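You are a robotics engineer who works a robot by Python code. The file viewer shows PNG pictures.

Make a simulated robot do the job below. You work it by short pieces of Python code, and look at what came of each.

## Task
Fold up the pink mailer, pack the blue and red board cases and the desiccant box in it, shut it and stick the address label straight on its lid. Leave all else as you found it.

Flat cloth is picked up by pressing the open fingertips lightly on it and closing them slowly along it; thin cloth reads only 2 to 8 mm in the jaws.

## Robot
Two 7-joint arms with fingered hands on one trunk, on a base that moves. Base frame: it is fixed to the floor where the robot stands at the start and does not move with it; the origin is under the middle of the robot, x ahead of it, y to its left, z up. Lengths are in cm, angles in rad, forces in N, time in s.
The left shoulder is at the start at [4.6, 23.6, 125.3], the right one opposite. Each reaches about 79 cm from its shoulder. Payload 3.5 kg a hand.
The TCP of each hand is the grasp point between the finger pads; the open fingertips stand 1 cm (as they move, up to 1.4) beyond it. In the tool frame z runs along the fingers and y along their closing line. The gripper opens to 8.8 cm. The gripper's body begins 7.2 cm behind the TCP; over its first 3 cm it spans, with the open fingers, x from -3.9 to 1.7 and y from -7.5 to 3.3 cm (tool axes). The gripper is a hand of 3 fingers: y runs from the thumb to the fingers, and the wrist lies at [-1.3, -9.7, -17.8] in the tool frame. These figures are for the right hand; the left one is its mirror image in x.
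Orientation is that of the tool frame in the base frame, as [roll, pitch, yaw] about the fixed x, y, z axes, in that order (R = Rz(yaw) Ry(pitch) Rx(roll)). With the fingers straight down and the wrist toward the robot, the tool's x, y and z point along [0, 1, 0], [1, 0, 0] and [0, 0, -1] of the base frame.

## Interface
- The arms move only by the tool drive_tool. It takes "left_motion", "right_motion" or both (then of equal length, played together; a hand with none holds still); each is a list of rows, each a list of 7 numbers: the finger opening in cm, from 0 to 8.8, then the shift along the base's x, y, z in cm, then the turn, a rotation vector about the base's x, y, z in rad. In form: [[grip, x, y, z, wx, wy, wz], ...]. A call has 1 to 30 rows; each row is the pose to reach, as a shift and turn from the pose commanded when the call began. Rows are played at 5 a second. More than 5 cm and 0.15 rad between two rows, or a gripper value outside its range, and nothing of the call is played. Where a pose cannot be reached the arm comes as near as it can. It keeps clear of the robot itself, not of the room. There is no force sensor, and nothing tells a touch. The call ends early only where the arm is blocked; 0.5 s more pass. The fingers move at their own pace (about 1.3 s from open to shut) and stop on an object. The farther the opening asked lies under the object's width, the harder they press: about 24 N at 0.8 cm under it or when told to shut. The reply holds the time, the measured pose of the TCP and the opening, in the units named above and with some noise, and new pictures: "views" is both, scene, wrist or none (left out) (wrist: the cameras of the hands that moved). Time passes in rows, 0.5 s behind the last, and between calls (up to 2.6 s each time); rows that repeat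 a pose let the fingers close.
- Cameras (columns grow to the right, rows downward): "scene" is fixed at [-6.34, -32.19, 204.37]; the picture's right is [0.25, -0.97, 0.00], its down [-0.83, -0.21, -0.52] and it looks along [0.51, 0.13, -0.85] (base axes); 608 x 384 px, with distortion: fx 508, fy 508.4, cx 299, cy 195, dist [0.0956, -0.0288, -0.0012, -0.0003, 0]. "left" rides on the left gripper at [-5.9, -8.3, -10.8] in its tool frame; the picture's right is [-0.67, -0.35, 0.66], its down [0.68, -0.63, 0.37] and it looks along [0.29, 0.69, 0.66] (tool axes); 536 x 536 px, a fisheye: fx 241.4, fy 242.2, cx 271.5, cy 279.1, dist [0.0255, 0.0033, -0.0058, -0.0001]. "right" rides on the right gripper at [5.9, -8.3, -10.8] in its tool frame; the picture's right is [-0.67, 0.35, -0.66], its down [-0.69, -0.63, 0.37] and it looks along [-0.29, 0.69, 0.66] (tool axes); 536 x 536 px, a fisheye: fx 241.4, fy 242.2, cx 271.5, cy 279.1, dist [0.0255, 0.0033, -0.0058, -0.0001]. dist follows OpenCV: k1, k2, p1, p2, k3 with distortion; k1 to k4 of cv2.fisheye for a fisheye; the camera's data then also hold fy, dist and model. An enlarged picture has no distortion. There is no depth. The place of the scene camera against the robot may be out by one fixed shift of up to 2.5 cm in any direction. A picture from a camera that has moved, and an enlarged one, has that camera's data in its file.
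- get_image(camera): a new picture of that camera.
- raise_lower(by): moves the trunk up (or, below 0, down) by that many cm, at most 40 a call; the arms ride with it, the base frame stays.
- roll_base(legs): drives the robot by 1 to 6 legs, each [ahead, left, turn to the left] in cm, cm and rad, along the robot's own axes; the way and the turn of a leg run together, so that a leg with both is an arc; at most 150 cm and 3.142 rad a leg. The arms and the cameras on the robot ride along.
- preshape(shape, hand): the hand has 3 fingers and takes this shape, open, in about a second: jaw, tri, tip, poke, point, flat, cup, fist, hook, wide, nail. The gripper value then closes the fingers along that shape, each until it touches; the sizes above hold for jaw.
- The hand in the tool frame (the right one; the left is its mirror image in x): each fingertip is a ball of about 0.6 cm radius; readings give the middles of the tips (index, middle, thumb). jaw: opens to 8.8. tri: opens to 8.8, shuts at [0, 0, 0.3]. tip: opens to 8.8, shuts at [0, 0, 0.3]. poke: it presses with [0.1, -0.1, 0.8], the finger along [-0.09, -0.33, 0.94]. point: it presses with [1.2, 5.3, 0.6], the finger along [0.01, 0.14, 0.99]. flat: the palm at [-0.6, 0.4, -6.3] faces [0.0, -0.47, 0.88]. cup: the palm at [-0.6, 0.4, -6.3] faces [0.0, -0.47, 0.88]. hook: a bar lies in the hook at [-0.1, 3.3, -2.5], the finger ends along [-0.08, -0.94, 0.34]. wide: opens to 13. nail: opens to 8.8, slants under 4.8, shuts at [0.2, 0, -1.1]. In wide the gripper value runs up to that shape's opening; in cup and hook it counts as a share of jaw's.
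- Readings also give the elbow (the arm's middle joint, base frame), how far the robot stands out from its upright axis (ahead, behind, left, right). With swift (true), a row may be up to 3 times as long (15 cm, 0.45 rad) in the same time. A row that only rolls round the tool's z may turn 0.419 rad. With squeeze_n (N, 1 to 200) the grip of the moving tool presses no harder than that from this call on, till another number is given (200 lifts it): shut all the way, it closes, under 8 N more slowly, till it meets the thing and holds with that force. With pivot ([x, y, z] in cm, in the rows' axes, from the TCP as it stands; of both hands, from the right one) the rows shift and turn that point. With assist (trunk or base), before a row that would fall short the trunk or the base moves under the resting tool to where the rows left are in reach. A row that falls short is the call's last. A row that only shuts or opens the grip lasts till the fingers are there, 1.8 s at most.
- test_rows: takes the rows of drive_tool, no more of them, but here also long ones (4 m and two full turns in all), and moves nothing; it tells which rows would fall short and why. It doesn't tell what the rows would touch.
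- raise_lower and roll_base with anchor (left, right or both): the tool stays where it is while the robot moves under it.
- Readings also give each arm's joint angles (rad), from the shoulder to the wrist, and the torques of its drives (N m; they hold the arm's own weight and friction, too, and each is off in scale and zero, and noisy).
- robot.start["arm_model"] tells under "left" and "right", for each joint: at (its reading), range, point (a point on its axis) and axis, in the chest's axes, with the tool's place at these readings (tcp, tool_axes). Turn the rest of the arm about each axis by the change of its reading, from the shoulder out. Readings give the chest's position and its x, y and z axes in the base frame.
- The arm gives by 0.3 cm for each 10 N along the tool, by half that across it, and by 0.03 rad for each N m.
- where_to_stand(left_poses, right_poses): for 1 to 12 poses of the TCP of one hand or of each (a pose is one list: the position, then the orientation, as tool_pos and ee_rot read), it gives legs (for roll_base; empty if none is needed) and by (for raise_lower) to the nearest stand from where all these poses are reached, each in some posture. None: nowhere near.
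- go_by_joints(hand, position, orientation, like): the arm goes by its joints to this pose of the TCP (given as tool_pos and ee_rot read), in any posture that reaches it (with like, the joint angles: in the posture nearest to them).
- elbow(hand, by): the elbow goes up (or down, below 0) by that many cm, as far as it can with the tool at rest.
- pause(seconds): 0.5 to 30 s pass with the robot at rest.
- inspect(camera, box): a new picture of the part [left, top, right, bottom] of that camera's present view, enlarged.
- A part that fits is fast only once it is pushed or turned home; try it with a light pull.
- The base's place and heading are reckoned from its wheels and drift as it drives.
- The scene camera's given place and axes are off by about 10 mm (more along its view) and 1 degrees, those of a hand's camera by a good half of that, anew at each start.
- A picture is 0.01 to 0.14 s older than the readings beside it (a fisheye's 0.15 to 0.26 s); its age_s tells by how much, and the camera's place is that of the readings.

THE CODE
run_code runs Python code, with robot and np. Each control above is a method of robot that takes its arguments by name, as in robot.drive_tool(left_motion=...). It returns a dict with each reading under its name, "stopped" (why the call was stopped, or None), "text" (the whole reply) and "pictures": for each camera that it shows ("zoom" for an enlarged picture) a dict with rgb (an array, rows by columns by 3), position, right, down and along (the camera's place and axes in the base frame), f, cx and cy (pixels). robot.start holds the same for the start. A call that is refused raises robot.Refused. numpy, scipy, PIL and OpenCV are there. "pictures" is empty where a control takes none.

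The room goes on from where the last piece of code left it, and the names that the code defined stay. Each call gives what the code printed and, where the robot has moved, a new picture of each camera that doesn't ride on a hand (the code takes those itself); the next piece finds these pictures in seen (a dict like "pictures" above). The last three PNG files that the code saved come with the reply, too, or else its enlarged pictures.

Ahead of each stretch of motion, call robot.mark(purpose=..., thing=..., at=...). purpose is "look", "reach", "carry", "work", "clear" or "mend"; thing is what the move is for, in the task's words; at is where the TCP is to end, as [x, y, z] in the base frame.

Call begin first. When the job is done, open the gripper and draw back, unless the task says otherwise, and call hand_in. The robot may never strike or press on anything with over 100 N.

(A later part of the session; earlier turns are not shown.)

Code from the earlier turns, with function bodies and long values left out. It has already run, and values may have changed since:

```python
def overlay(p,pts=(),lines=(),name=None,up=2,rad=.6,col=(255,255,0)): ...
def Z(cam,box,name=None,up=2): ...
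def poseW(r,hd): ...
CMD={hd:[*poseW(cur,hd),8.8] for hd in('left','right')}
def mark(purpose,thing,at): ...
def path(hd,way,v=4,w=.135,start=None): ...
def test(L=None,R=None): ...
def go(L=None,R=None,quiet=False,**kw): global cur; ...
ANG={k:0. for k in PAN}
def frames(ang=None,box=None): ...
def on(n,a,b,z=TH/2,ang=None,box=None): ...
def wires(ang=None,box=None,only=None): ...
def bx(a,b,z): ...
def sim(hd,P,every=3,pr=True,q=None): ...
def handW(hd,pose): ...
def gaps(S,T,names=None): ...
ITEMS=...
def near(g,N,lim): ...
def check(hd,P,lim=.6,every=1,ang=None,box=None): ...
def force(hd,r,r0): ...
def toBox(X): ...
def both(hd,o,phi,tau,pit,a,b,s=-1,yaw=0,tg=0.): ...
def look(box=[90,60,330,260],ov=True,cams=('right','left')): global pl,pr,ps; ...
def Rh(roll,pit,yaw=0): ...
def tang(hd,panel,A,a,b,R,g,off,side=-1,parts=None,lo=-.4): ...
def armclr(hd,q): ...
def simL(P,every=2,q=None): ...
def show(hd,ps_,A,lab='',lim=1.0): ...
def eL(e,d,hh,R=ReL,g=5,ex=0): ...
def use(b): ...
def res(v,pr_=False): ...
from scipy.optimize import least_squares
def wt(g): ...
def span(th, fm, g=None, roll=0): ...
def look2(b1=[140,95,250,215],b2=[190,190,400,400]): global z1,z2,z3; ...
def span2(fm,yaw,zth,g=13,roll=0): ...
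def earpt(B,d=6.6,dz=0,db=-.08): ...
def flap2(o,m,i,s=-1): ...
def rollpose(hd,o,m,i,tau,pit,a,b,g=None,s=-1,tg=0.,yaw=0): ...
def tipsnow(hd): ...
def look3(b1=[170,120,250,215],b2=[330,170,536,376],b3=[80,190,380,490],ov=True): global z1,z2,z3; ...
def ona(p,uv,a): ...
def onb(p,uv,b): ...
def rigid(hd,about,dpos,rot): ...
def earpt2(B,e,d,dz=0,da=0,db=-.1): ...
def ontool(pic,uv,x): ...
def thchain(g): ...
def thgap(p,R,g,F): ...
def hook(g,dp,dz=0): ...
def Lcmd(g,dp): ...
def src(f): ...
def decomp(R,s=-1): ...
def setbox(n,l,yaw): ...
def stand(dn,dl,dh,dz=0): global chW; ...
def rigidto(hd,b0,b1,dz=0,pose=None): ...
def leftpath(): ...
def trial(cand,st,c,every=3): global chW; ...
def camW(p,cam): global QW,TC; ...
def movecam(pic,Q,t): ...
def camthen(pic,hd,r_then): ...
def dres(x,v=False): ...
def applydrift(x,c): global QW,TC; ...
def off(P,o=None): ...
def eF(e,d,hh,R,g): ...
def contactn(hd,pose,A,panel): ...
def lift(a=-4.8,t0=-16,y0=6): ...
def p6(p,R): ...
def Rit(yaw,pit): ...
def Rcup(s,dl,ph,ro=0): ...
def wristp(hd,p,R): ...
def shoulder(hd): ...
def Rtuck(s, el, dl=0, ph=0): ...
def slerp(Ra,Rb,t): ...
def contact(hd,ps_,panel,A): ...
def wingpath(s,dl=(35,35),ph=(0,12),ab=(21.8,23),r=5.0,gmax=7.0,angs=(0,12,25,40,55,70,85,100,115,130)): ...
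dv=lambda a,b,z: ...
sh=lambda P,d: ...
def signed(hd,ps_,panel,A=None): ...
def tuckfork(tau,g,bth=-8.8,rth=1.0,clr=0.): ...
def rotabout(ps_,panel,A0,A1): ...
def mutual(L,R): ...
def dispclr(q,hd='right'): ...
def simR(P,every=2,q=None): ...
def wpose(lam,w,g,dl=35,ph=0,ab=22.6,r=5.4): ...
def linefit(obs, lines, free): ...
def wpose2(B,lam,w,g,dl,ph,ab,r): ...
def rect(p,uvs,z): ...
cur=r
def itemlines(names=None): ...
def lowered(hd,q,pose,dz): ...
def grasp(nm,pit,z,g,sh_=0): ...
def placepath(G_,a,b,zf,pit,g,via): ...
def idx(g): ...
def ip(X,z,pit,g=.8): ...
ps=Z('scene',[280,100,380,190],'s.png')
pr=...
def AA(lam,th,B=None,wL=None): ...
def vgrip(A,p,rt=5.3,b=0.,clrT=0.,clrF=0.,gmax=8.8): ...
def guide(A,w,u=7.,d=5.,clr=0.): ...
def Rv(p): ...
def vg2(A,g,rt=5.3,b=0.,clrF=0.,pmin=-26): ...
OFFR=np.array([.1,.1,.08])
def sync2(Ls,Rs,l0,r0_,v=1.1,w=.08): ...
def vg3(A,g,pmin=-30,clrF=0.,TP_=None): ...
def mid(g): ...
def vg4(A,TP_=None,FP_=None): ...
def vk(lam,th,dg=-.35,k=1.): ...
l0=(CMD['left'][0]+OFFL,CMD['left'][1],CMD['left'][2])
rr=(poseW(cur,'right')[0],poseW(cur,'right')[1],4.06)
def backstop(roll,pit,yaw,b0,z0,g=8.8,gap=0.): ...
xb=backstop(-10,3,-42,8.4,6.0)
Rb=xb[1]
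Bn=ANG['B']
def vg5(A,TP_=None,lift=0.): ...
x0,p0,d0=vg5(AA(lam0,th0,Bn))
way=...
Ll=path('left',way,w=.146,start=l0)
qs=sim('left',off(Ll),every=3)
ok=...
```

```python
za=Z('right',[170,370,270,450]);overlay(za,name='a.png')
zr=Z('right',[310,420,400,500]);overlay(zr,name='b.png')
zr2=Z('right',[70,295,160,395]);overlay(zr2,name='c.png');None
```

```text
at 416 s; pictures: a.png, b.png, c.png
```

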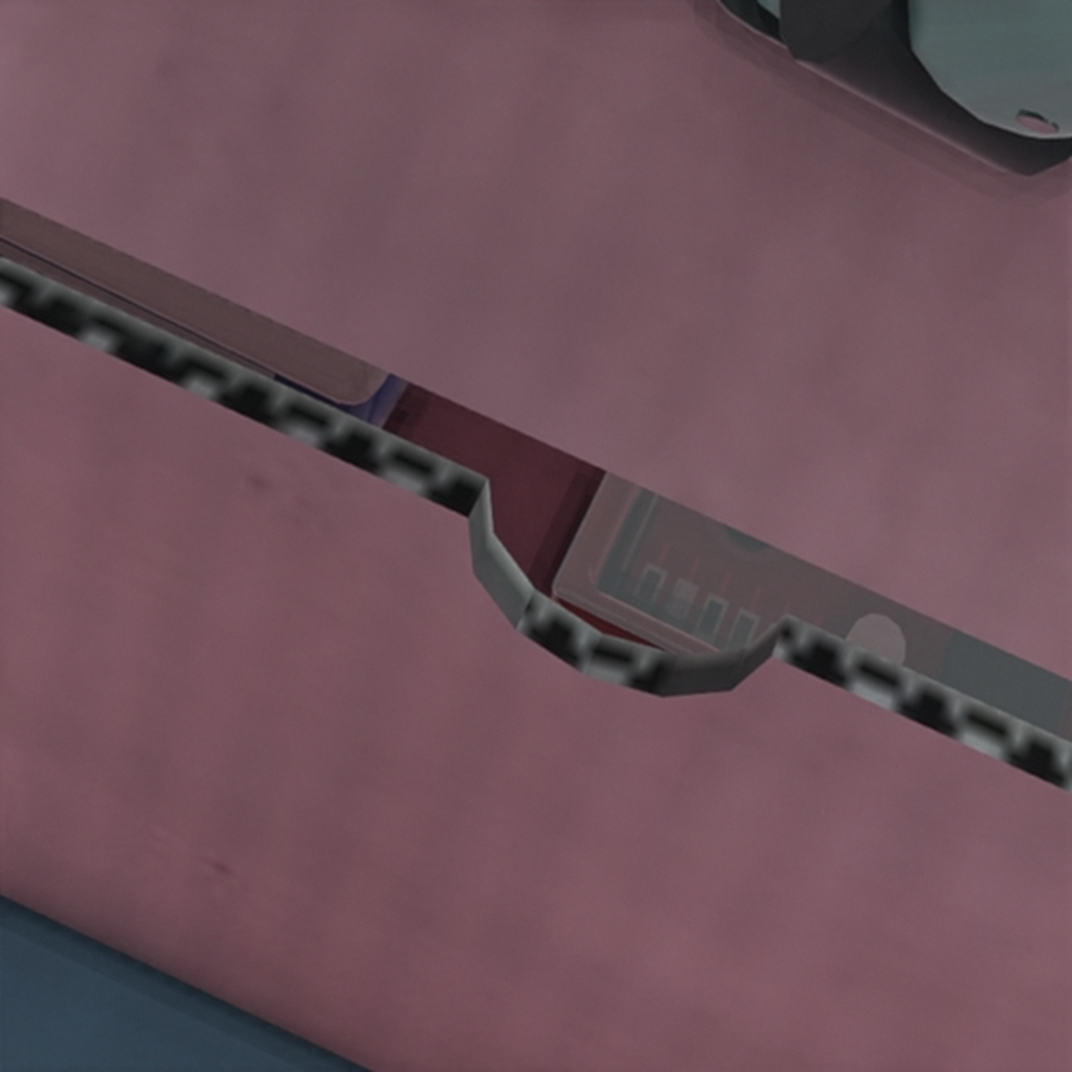

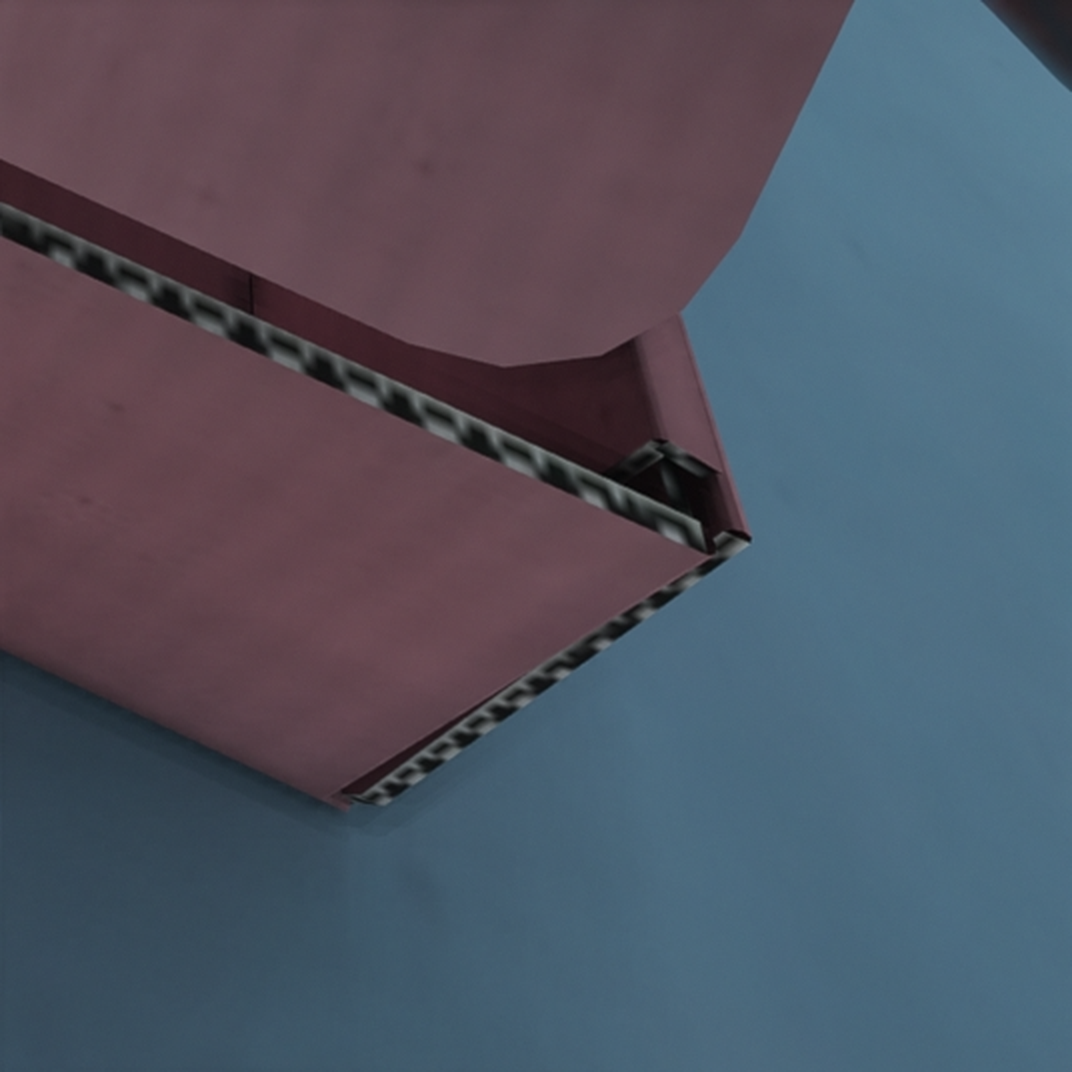

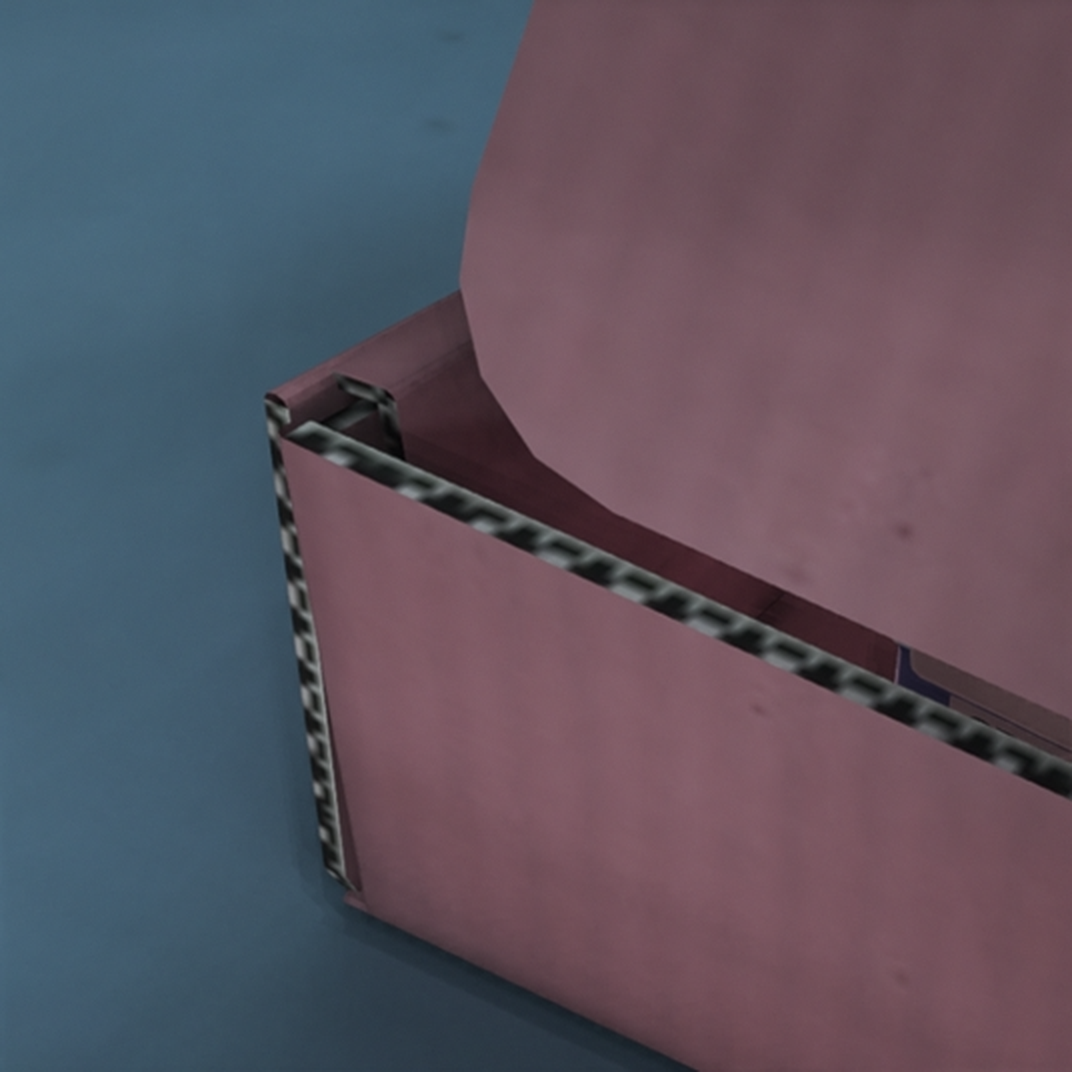

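```python
obs=[(ps,(807,392),'B',15.9,-12.28,0),(ps,(460,185),'B',15.9,12.28,0),(ps,(286,264),'lid',31.5,11.5,0),(ps,(630,475),'lid',31.5,-11.5,0),(ps,(272,368),'F',-15.8,12.28,.1),
(pr,(222,477),'lid',31.5,11.5,0),(zr2,(286,437),'F',-15.8,12.28,0),(zr2,(346,904),'base',-8.25,12.4,0),(zr,(709,552),'F',-15.8,-12.28,0),(zr,(343,808),'base',-8.25,-12.4,0)]
ln=[(za,uv,'tuck',(38.7,9),(38.7,-9),0) for uv in((10,203),(500,424),(1060,677))]+[(zr2,(780,591),'tuck',(38.7,9),(38.7,-9),0),(zr,(250,273),'tuck',(38.7,9),(38.7,-9),0)]+[(za,uv,'F',(-15.8,9),(-15.8,-9),0) for uv in((10,311),(460,511),(1060,785))]
linefit(obs,ln,['n','l','yaw','F','B','lid','tuck'])
print('lam',ANG['B']+ANG['lid']-90,'tip outer',toBox(on('tuck',38.7,0,0)),'F top inner',toBox(on('F',-15.8,0,.2)),'cam',toBox(pr['position']))
T=frames();tp=tipsnow('right')
for X in tp: print('tuck',((X-T['tuck'][1])@T['tuck'][0]).round(2),'lid',((X-T['lid'][1])@T['lid'][0]).round(2))
print(toBox(tipsnow('left')))
ps2=Z('scene',[195,145,255,195]);overlay(ps2,lines=wires(only=['F','lid','tuck']),name='s.png');overlay(pr,lines=wires(only=['F','lid','tuck']),name='r.png');None
```

```text
{'n': 17.6, 'l': -49.1, 'yaw': -0.2, 'F': 87.7, 'B': 93.8, 'lid': 58.4, 'tuck': 100.8}
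res [0.14 0.25 0.11 0.16 0.14 0.3  0.3  0.15 0.09 0.12 0.09 0.1  0.02 0.08 0.09 0.14 0.08 0.09]
lam 62.22571748072258 tip outer [-8.34 -0.    8.23] F top inner [-8.37 -0.    7.73] cam [-17.1   -0.5   21.84]
tuck [30.7   0.56  3.34] lid [28.46  0.56 -1.29]
tuck [31.27 -0.59  3.88] lid [27.83 -0.59 -0.84]
tuck [34.23  0.34 -0.67] lid [31.74  0.34  2.92]
[[ 7.91  7.96  5.9 ]
 [ 9.64  8.22  5.8 ]
 [ 1.88 14.7   5.6 ]]
at 419 s; pictures: scene, s.png, r.png
```

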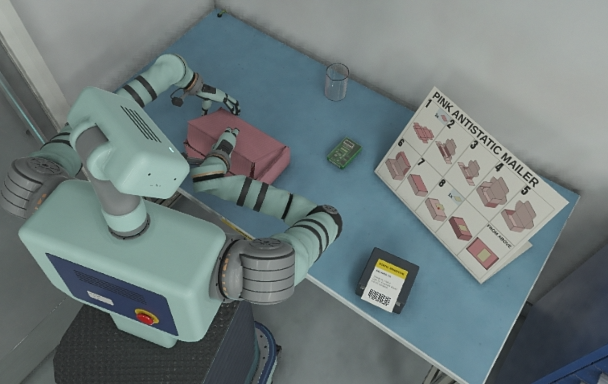

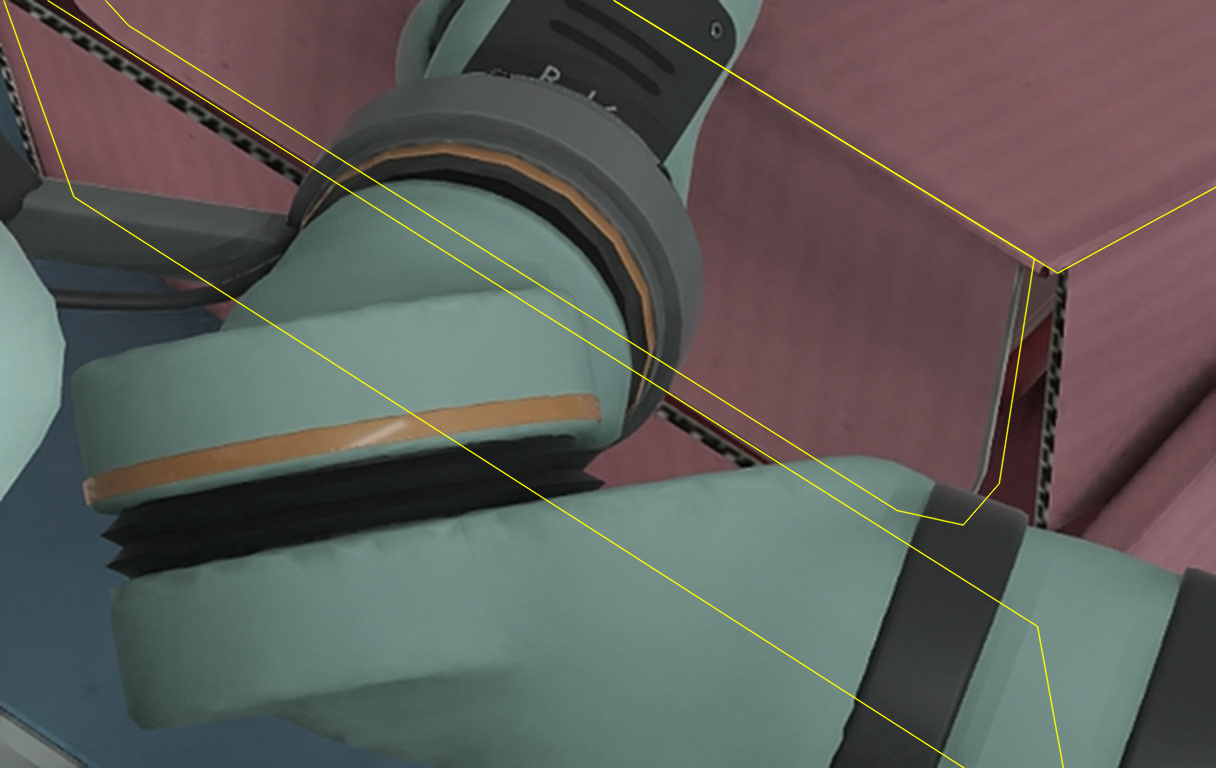

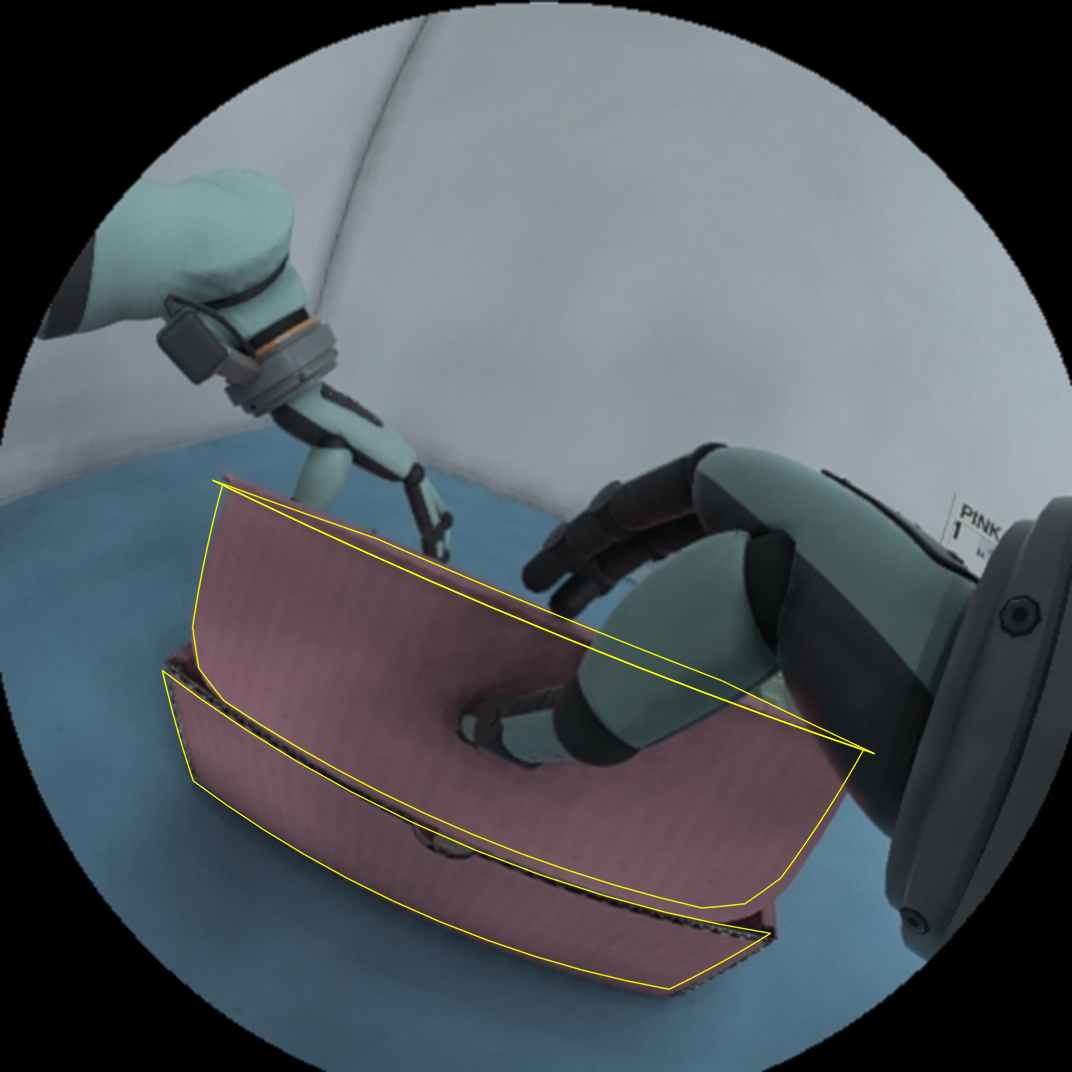

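```python
tp=tipsnow('right');pm,Rm=poseW(cur,'right');TT=(tp-pm)@Rm
TPn=(tp[2]-T['tuck'][1])@T['tuck'][0];FPn=(tp[1]-T['lid'][1])@T['lid'][0];Bn=ANG['B']
lam0=ANG['B']+ANG['lid']-90;th0=ANG['tuck']
x0,p0,d0=vg5(AA(lam0,th0,Bn));dP=CMD['right'][0]+OFFR-x0[0];print(p0,dP)
def vk5(lam,th,lift=0.):
    x,p,d=vg5(AA(lam,th,Bn),lift=lift);return (x[0]+dP,x[1],x[2])
Rr=[vk5(61.8,106,-.05),vk5(62.2,110,-.1),vk5(64,111,-.12),vk5(66,110,-.14),vk5(67.5,109,-.14)]
for x in Rr: print(x[0].round(2))
mark('work','pink mailer tuck flap',Rr[-1][0]);r0=cur
ok=go(R=off(Rr,OFFR));print(force('right',cur,r0),force('left',cur,r0))
za=Z('right',[150,350,290,470]);look(box=[160,70,340,220],ov=False);overlay(za,name='l.png');None
```

```text
21.269533417981656 [ 0.32 -0.12 -0.08]
[ 12.72 -49.06  13.91]
[ 12.87 -49.06  13.7 ]
[ 12.74 -49.06  13.27]
[ 12.52 -49.06  12.82]
[ 12.34 -49.05  12.5 ]
  msg ["right joints allow a turn about the tool's z of: [0.873, -5.061]"]
t 423.2
  left W [ 23.12 -38.08   6.01] err [ 0.22 -0.3   0.02] [-0.2 -0.4  0.3] open 7.95 elb [-10. -25.  22.] 
     q [0.918, 0.564, -0.518, 1.126, 1.794, -1.41, -0.255] tq [12.66, 4.14, 2.31, 3.01, 0.42, -0.66, -0.08]
  right W [ 12.18 -49.17  12.59] err [-0.06 -0.02  0.17] [0.  0.2 0.2] open 4.08 elb [  6. -87.  19.] 
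     q [0.942, 0.391, -1.272, 2.032, 0.321, -1.881, 2.538] tq [8.34, 2.92, 5.79, 0.98, -0.69, -0.62, -0.14]
[-0.66 -2.81  0.88] [ 0.44 -0.3   0.81]
at 426 s; pictures: scene, r.png, s.png, l.png
```

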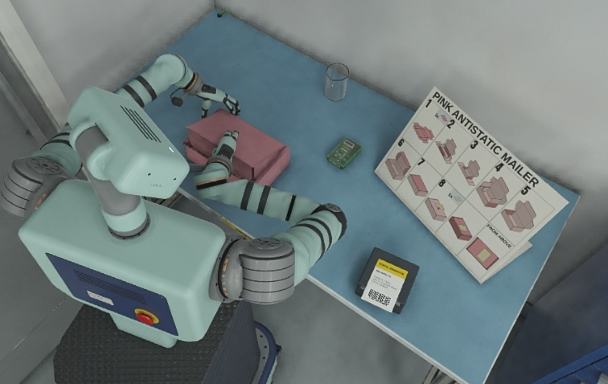

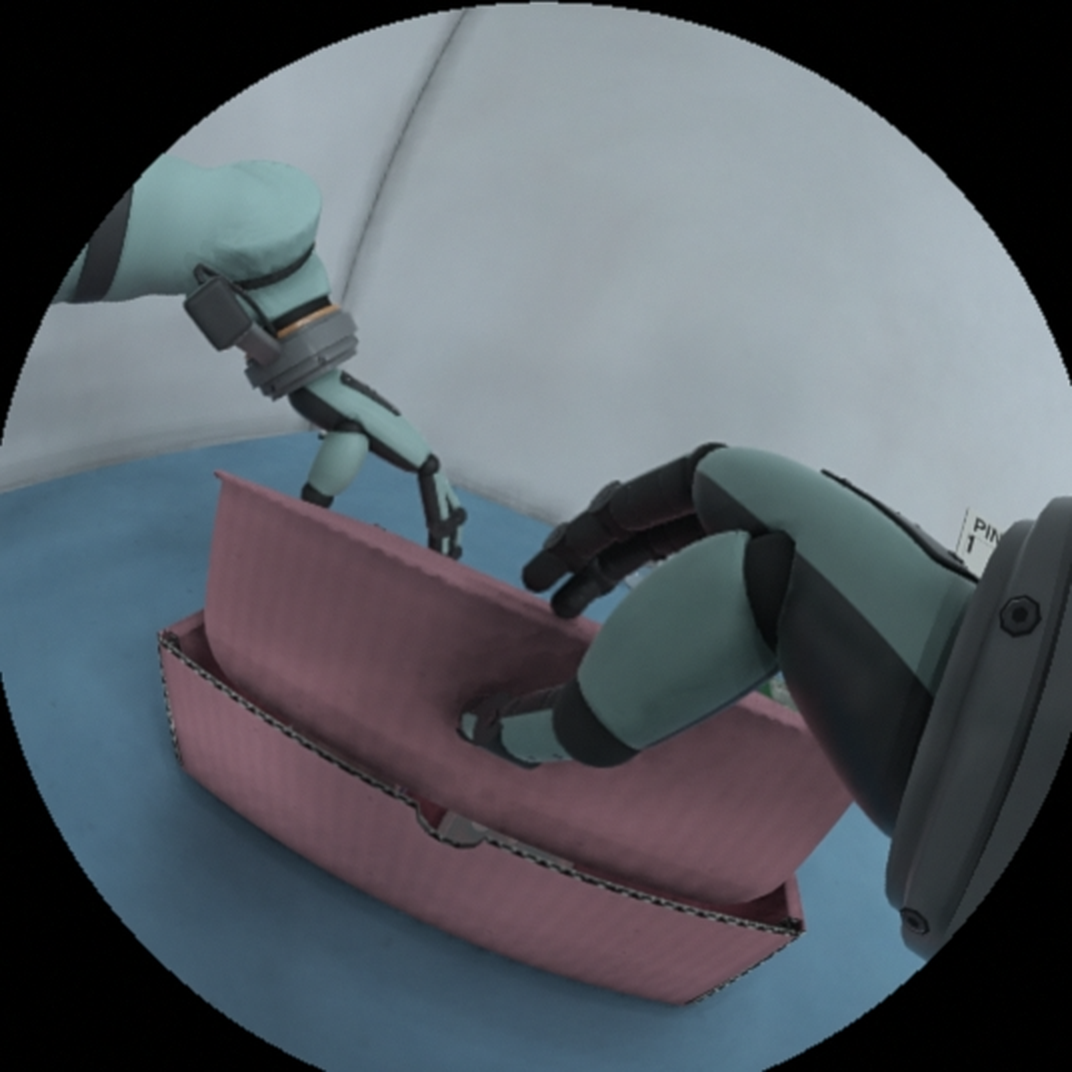

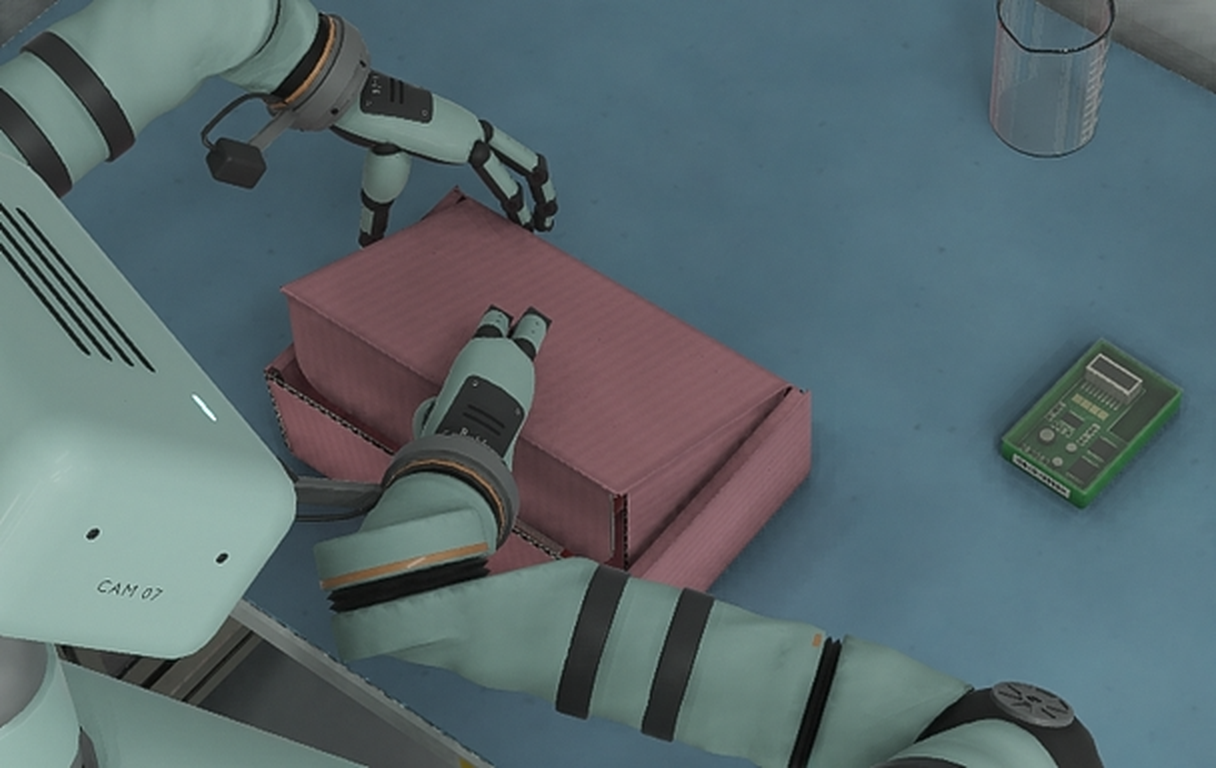

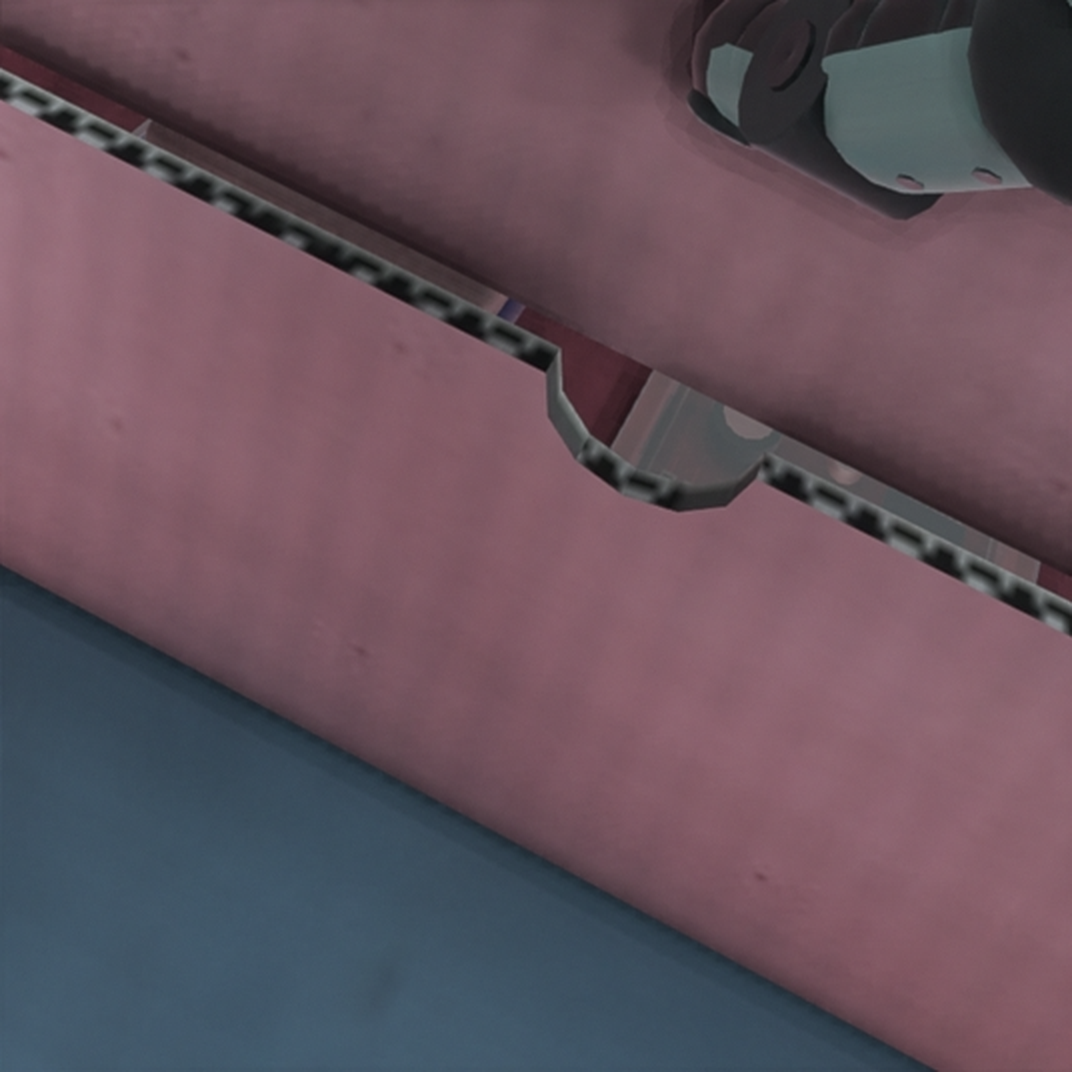

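```python
obs=[(ps,(805,390),'B',15.9,-12.28,0),(ps,(457,186),'B',15.9,12.28,0),(ps,(280,290),'lid',31.5,11.5,0),(ps,(625,496),'lid',31.5,-11.5,0),(ps,(269,372),'F',-15.8,12.28,.1),
(pr,(215,474),'lid',31.5,11.5,0),(pr,(163,640),'F',-15.8,12.28,0),(pr,(181,764),'base',-8.25,12.4,0),(pr,(796,932),'F',-15.8,-12.28,0),(pr,(683,1004),'base',-8.25,-12.4,0)]
ln=[(za,uv,'tuck',(38.7,9),(38.7,-9),0) for uv in((150,119),(653,369),(1040,562))]+[(za,uv,'F',(-15.8,9),(-15.8,-9),0) for uv in((10,104),(540,368),(1060,631))]
ANG.update(AA(68,109,Bn));linefit(obs,ln,['n','l','yaw','F','B','lid','tuck'])
print('lam',ANG['B']+ANG['lid']-90,'tip outer',toBox(on('tuck',38.7,0,0)),'F top inner',toBox(on('F',-15.8,0,.2)))
T=frames();tp=tipsnow('right');pm,Rm=poseW(cur,'right');TT=(tp-pm)@Rm
for X in tp: print('tuck',((X-T['tuck'][1])@T['tuck'][0]).round(2),'lid',((X-T['lid'][1])@T['lid'][0]).round(2))
TPn=(tp[2]-T['tuck'][1])@T['tuck'][0];FPn=(tp[1]-T['lid'][1])@T['lid'][0];Bn=ANG['B'];lam0=ANG['B']+ANG['lid']-90;th0=ANG['tuck']
x0,p0,d0=vg5(AA(lam0,th0,Bn));dP=CMD['right'][0]+OFFR-x0[0];print(p0,dP,TT.round(2))
def fing(lam,p,d,zl=-.6,g=4.06):
    A=AA(lam,100,Bn);X=on('lid',31.5-d,FPn[1],zl,A);R=Rv(p);return (X-R@TT[1],R,g)
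def thw(lam):  # flap angle with its edge on the front wall
    return least_squares(lambda v:[toBox(on('tuck',38.7,0,0,AA(lam,v[0],Bn)))[0]+8.3],[95.]).x[0]
K=[(71,29.5,d0-.2),(74,28,d0-.45),(77,22,d0-.6),(80,15,d0-.7),(83,8,d0-.7),(86,2,d0-.7),(89,-2,d0-.7),(91,-3,d0-.7)]
for lam,p,d in K:
    x=fing(lam,p,d);th=thw(lam);A=AA(lam,th,Bn);T_=frames(A);X=x[0]+x[1]@TT[2];S,N=handW('right',x)
    print(lam,p,'thw %.0f'%th,x[0].round(2),'thumb in tuck',((X-T_['tuck'][1])@T_['tuck'][0]).round(2),'box',toBox(X).round(1),near(gaps(S,T_),N,.9))
```

```text
{'n': 17.5, 'l': -49.1, 'yaw': 0.3, 'F': 87.5, 'B': 94.0, 'lid': 63.7, 'tuck': 108.8}
res [0.09 0.24 0.15 0.08 0.07 0.21 0.29 0.02 0.11 0.06 0.02 0.03 0.01 0.1  0.1  0.11]
lam 67.61943979971048 tip outer [-7.34  0.    6.57] F top inner [-8.4  -0.    7.73]
tuck [31.41  0.61  4.  ] lid [27.84  0.61 -1.24]
tuck [32.09 -0.58  4.29] lid [27.34 -0.58 -0.69]
tuck [34.2   0.24 -0.63] lid [31.32  0.24  2.89]
24.386223490691574 [ 0.16  0.11 -0.09] [[ 0.51  2.65  0.43]
 [-0.89  2.59  0.43]
 [ 0.02 -2.75  0.47]]
71 29.5 thw 100 [ 11.72 -49.19  11.71] thumb in tuck [34.47  0.22 -0.35] box [-8.   0.2 10. ] lid/middle 0.1 tuck/thumb -0.1
74 28 thw 99 [ 11.24 -49.19  11.28] thumb in tuck [34.08  0.22 -0.77] box [-8.5  0.2  9.6] lid/middle 0.1 tuck/thumb 0.3
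77 22 thw 98 [ 10.87 -49.19  11.01] thumb in tuck [33.33  0.22 -1.23] box [-9.1  0.2  9.6] lid/middle 0.1 tuck/thumb 0.7
80 15 thw 96 [ 10.61 -49.2   10.74] thumb in tuck [32.48  0.22 -1.58] box [-9.5  0.2  9.7] lid/middle 0.1
83 8 thw 94 [ 10.51 -49.2   10.45] thumb in tuck [31.62  0.22 -1.72] box [-9.7  0.2  9.7] lid/middle 0.1
86 2 thw 92 [ 10.48 -49.2   10.1 ] thumb in tuck [30.85  0.22 -1.77] box [-9.8  0.2  9.6] lid/middle 0.1
89 -2 thw 89 [ 10.47 -49.2    9.65] thumb in tuck [30.29  0.22 -1.79] box [-9.8  0.2  9.4] lid/middle 0.1
91 -3 thw 87 [ 10.47 -49.2    9.27] thumb in tuck [30.08  0.22 -1.81] box [-9.8  0.2  9. ] lid/middle 0.1
at 428 s; pictures: scene
```

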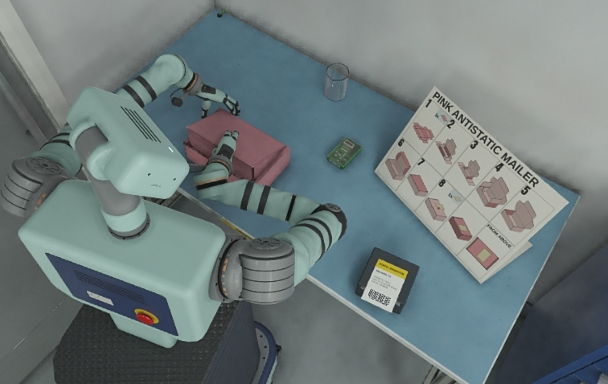

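```python
K=[(70.5,26,d0-.15),(73.5,24,d0-.35),(77,19,d0-.5),(80.5,13,d0-.6),(84,7,d0-.6),(87,3,d0-.6),(89.3,1,d0-.6),(91,1,d0-.6)]
Rr=[]
for lam,p,d in K:
    x=fing(lam,p,d,zl=-.65);th=thw(lam);A=AA(lam,th,Bn);T_=frames(A);S,N=handW('right',x);print(lam,near(gaps(S,T_),N,.9));Rr.append((x[0]+[.05,.05,-.09],x[1],x[2]))
test(R=off(Rr,OFFR))
mark('work','pink mailer lid',Rr[-1][0]);r0=cur
ok=go(R=off(Rr,OFFR));print(force('right',cur,r0),force('left',cur,r0))
ANG.update(AA(91,88,Bn));look(box=[160,70,340,220],ov=False)
```

```text
70.5 lid/middle 0.2 tuck/thumb -0.0
73.5 lid/middle 0.2 tuck/thumb 0.3
77 lid/middle 0.2 tuck/thumb 0.7
80.5 lid/middle 0.2
84 lid/middle 0.2
87 lid/middle 0.2
89.3 lid/middle 0.2
91 lid/middle 0.2
test 8 ['every row is in reach']
  msg ["right joints allow a turn about the tool's z of: [0.698, -6.109]"]
t 432.5
  left W [ 22.9  -38.04   6.06] err [-0.   -0.26  0.07] [-0.2 -0.1  0.1] open 8.22 elb [-11. -25.  22.] 
     q [0.915, 0.564, -0.518, 1.131, 1.796, -1.414, -0.255] tq [15.42, 4.15, 3.34, 2.78, 0.33, 0.26, 0.05]
  right W [ 10.47 -49.23   9.27] err [0.01 0.02 0.3 ] [-0.1 -0.   0.1] open 3.92 elb [  5. -88.  19.] 
     q [0.899, 0.398, -1.129, 2.004, 0.681, -1.784, 2.501] tq [8.1, 1.01, 4.64, 2.38, -0.3, -0.27, -0.1]
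[ 4.13 -0.64 -0.54] [-7.98 -0.13  0.12]
at 433 s; pictures: scene, r.png, s.png, l.png
```

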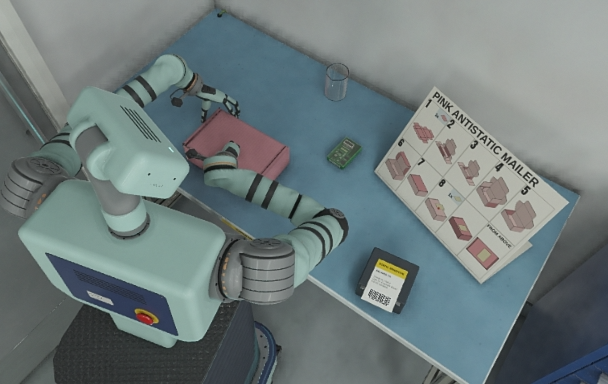

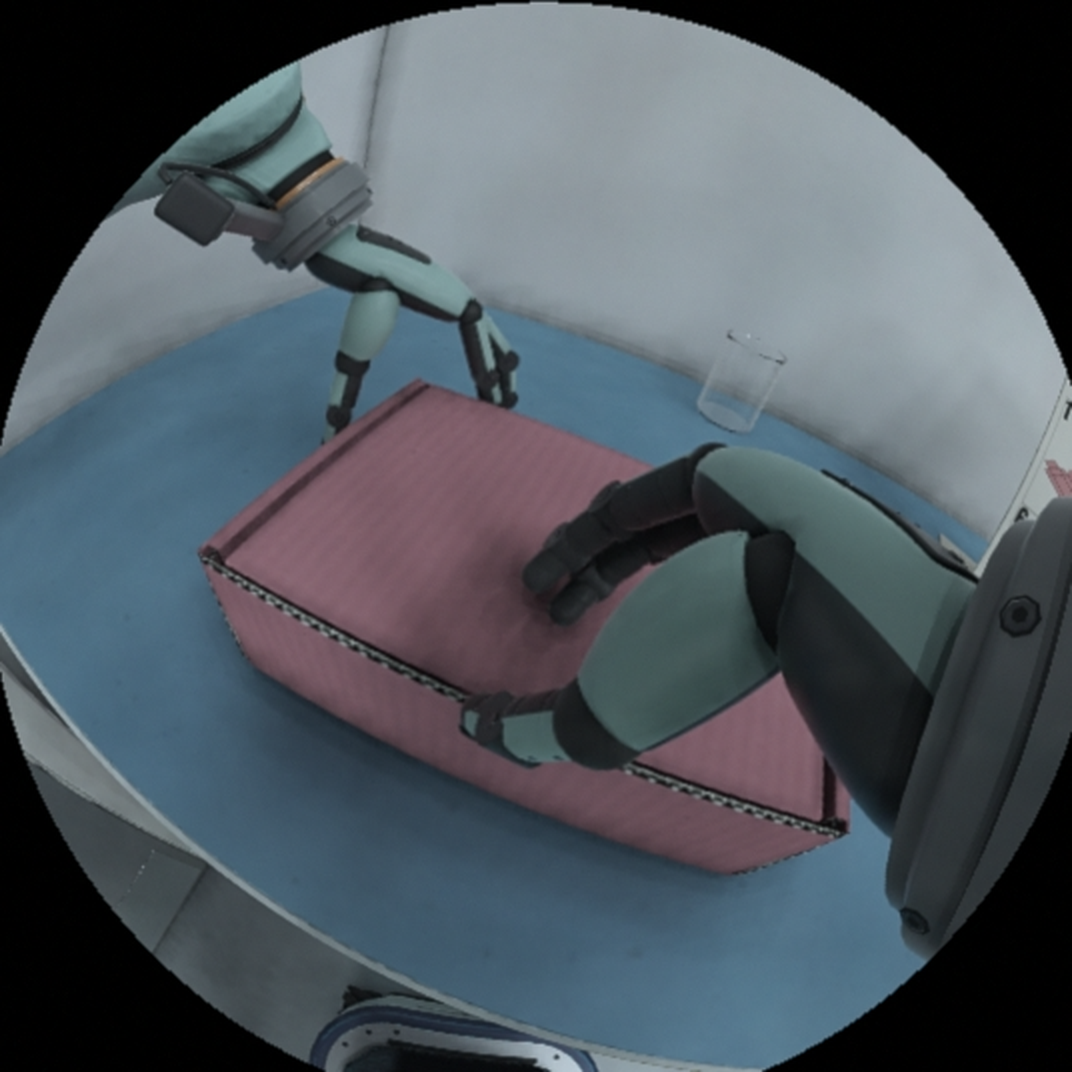

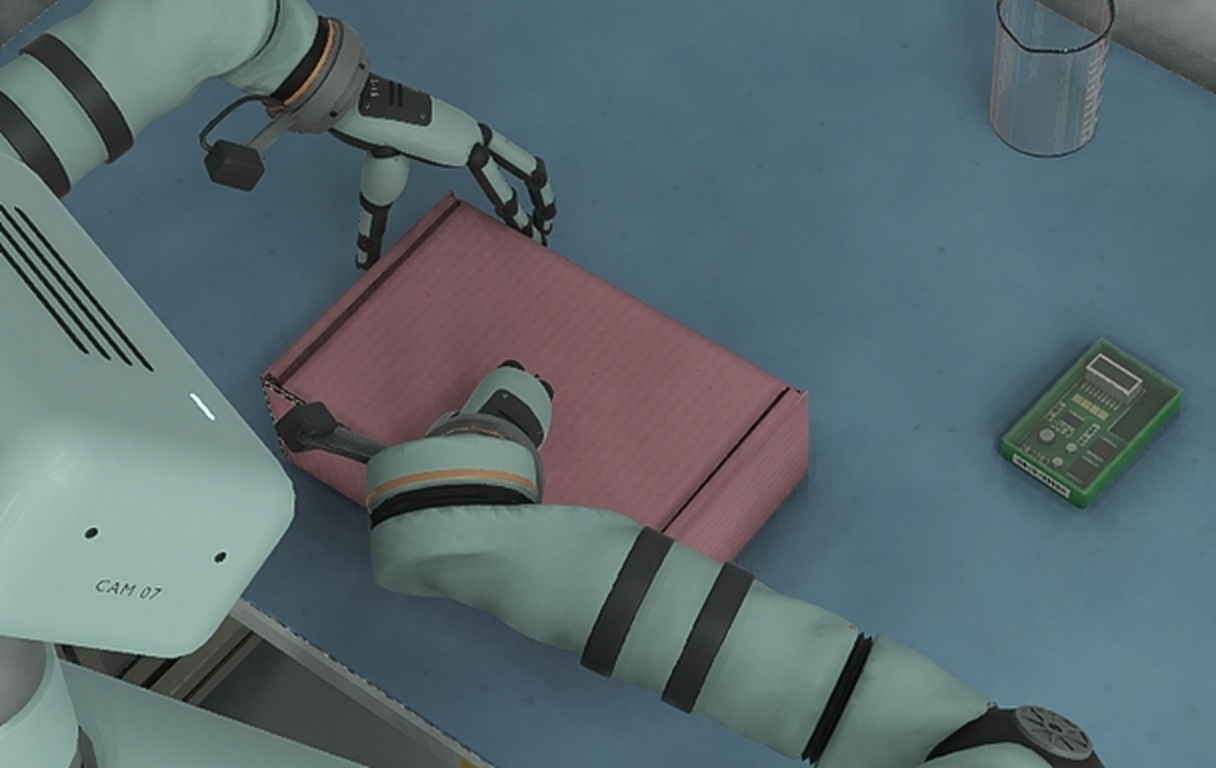

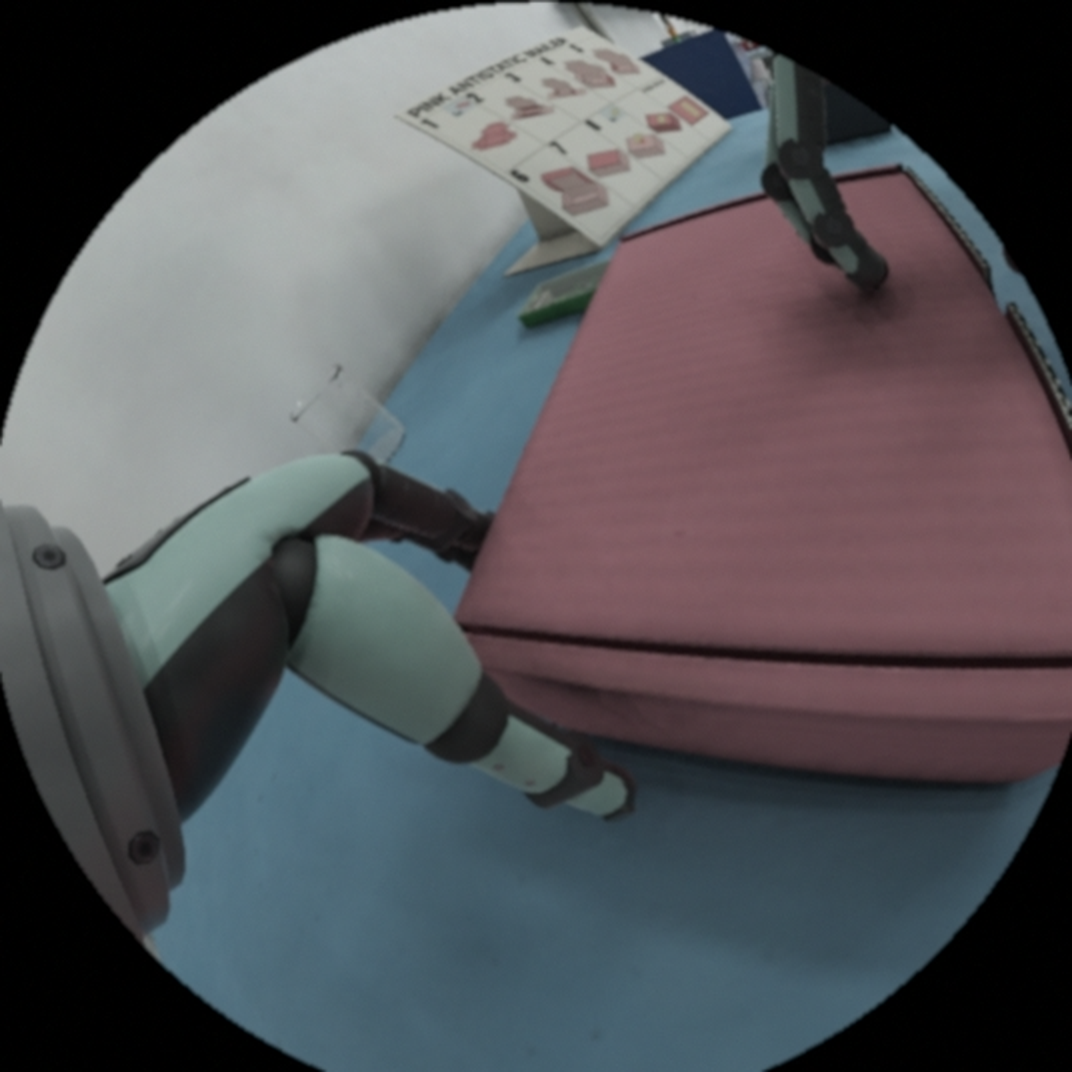

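```python
za=Z('right',[85,245,165,325]);overlay(za,name='a.png')
zd=Z('scene',[350,238,430,322]);overlay(zd,name='b.png')
zc=Z('scene',[400,185,540,285]);overlay(zc,name='c.png')
print(toBox(tipsnow('right')),ITEMS['disp'])
```

```text
[[-4.47  0.53  9.1 ]
 [-4.57 -0.58  8.4 ]
 [-9.67  0.11  8.8 ]] (8.5, -103.95, 0.163, 10.6, 11.85, 7.4)
at 433 s; pictures: scene, a.png, b.png, c.png
```

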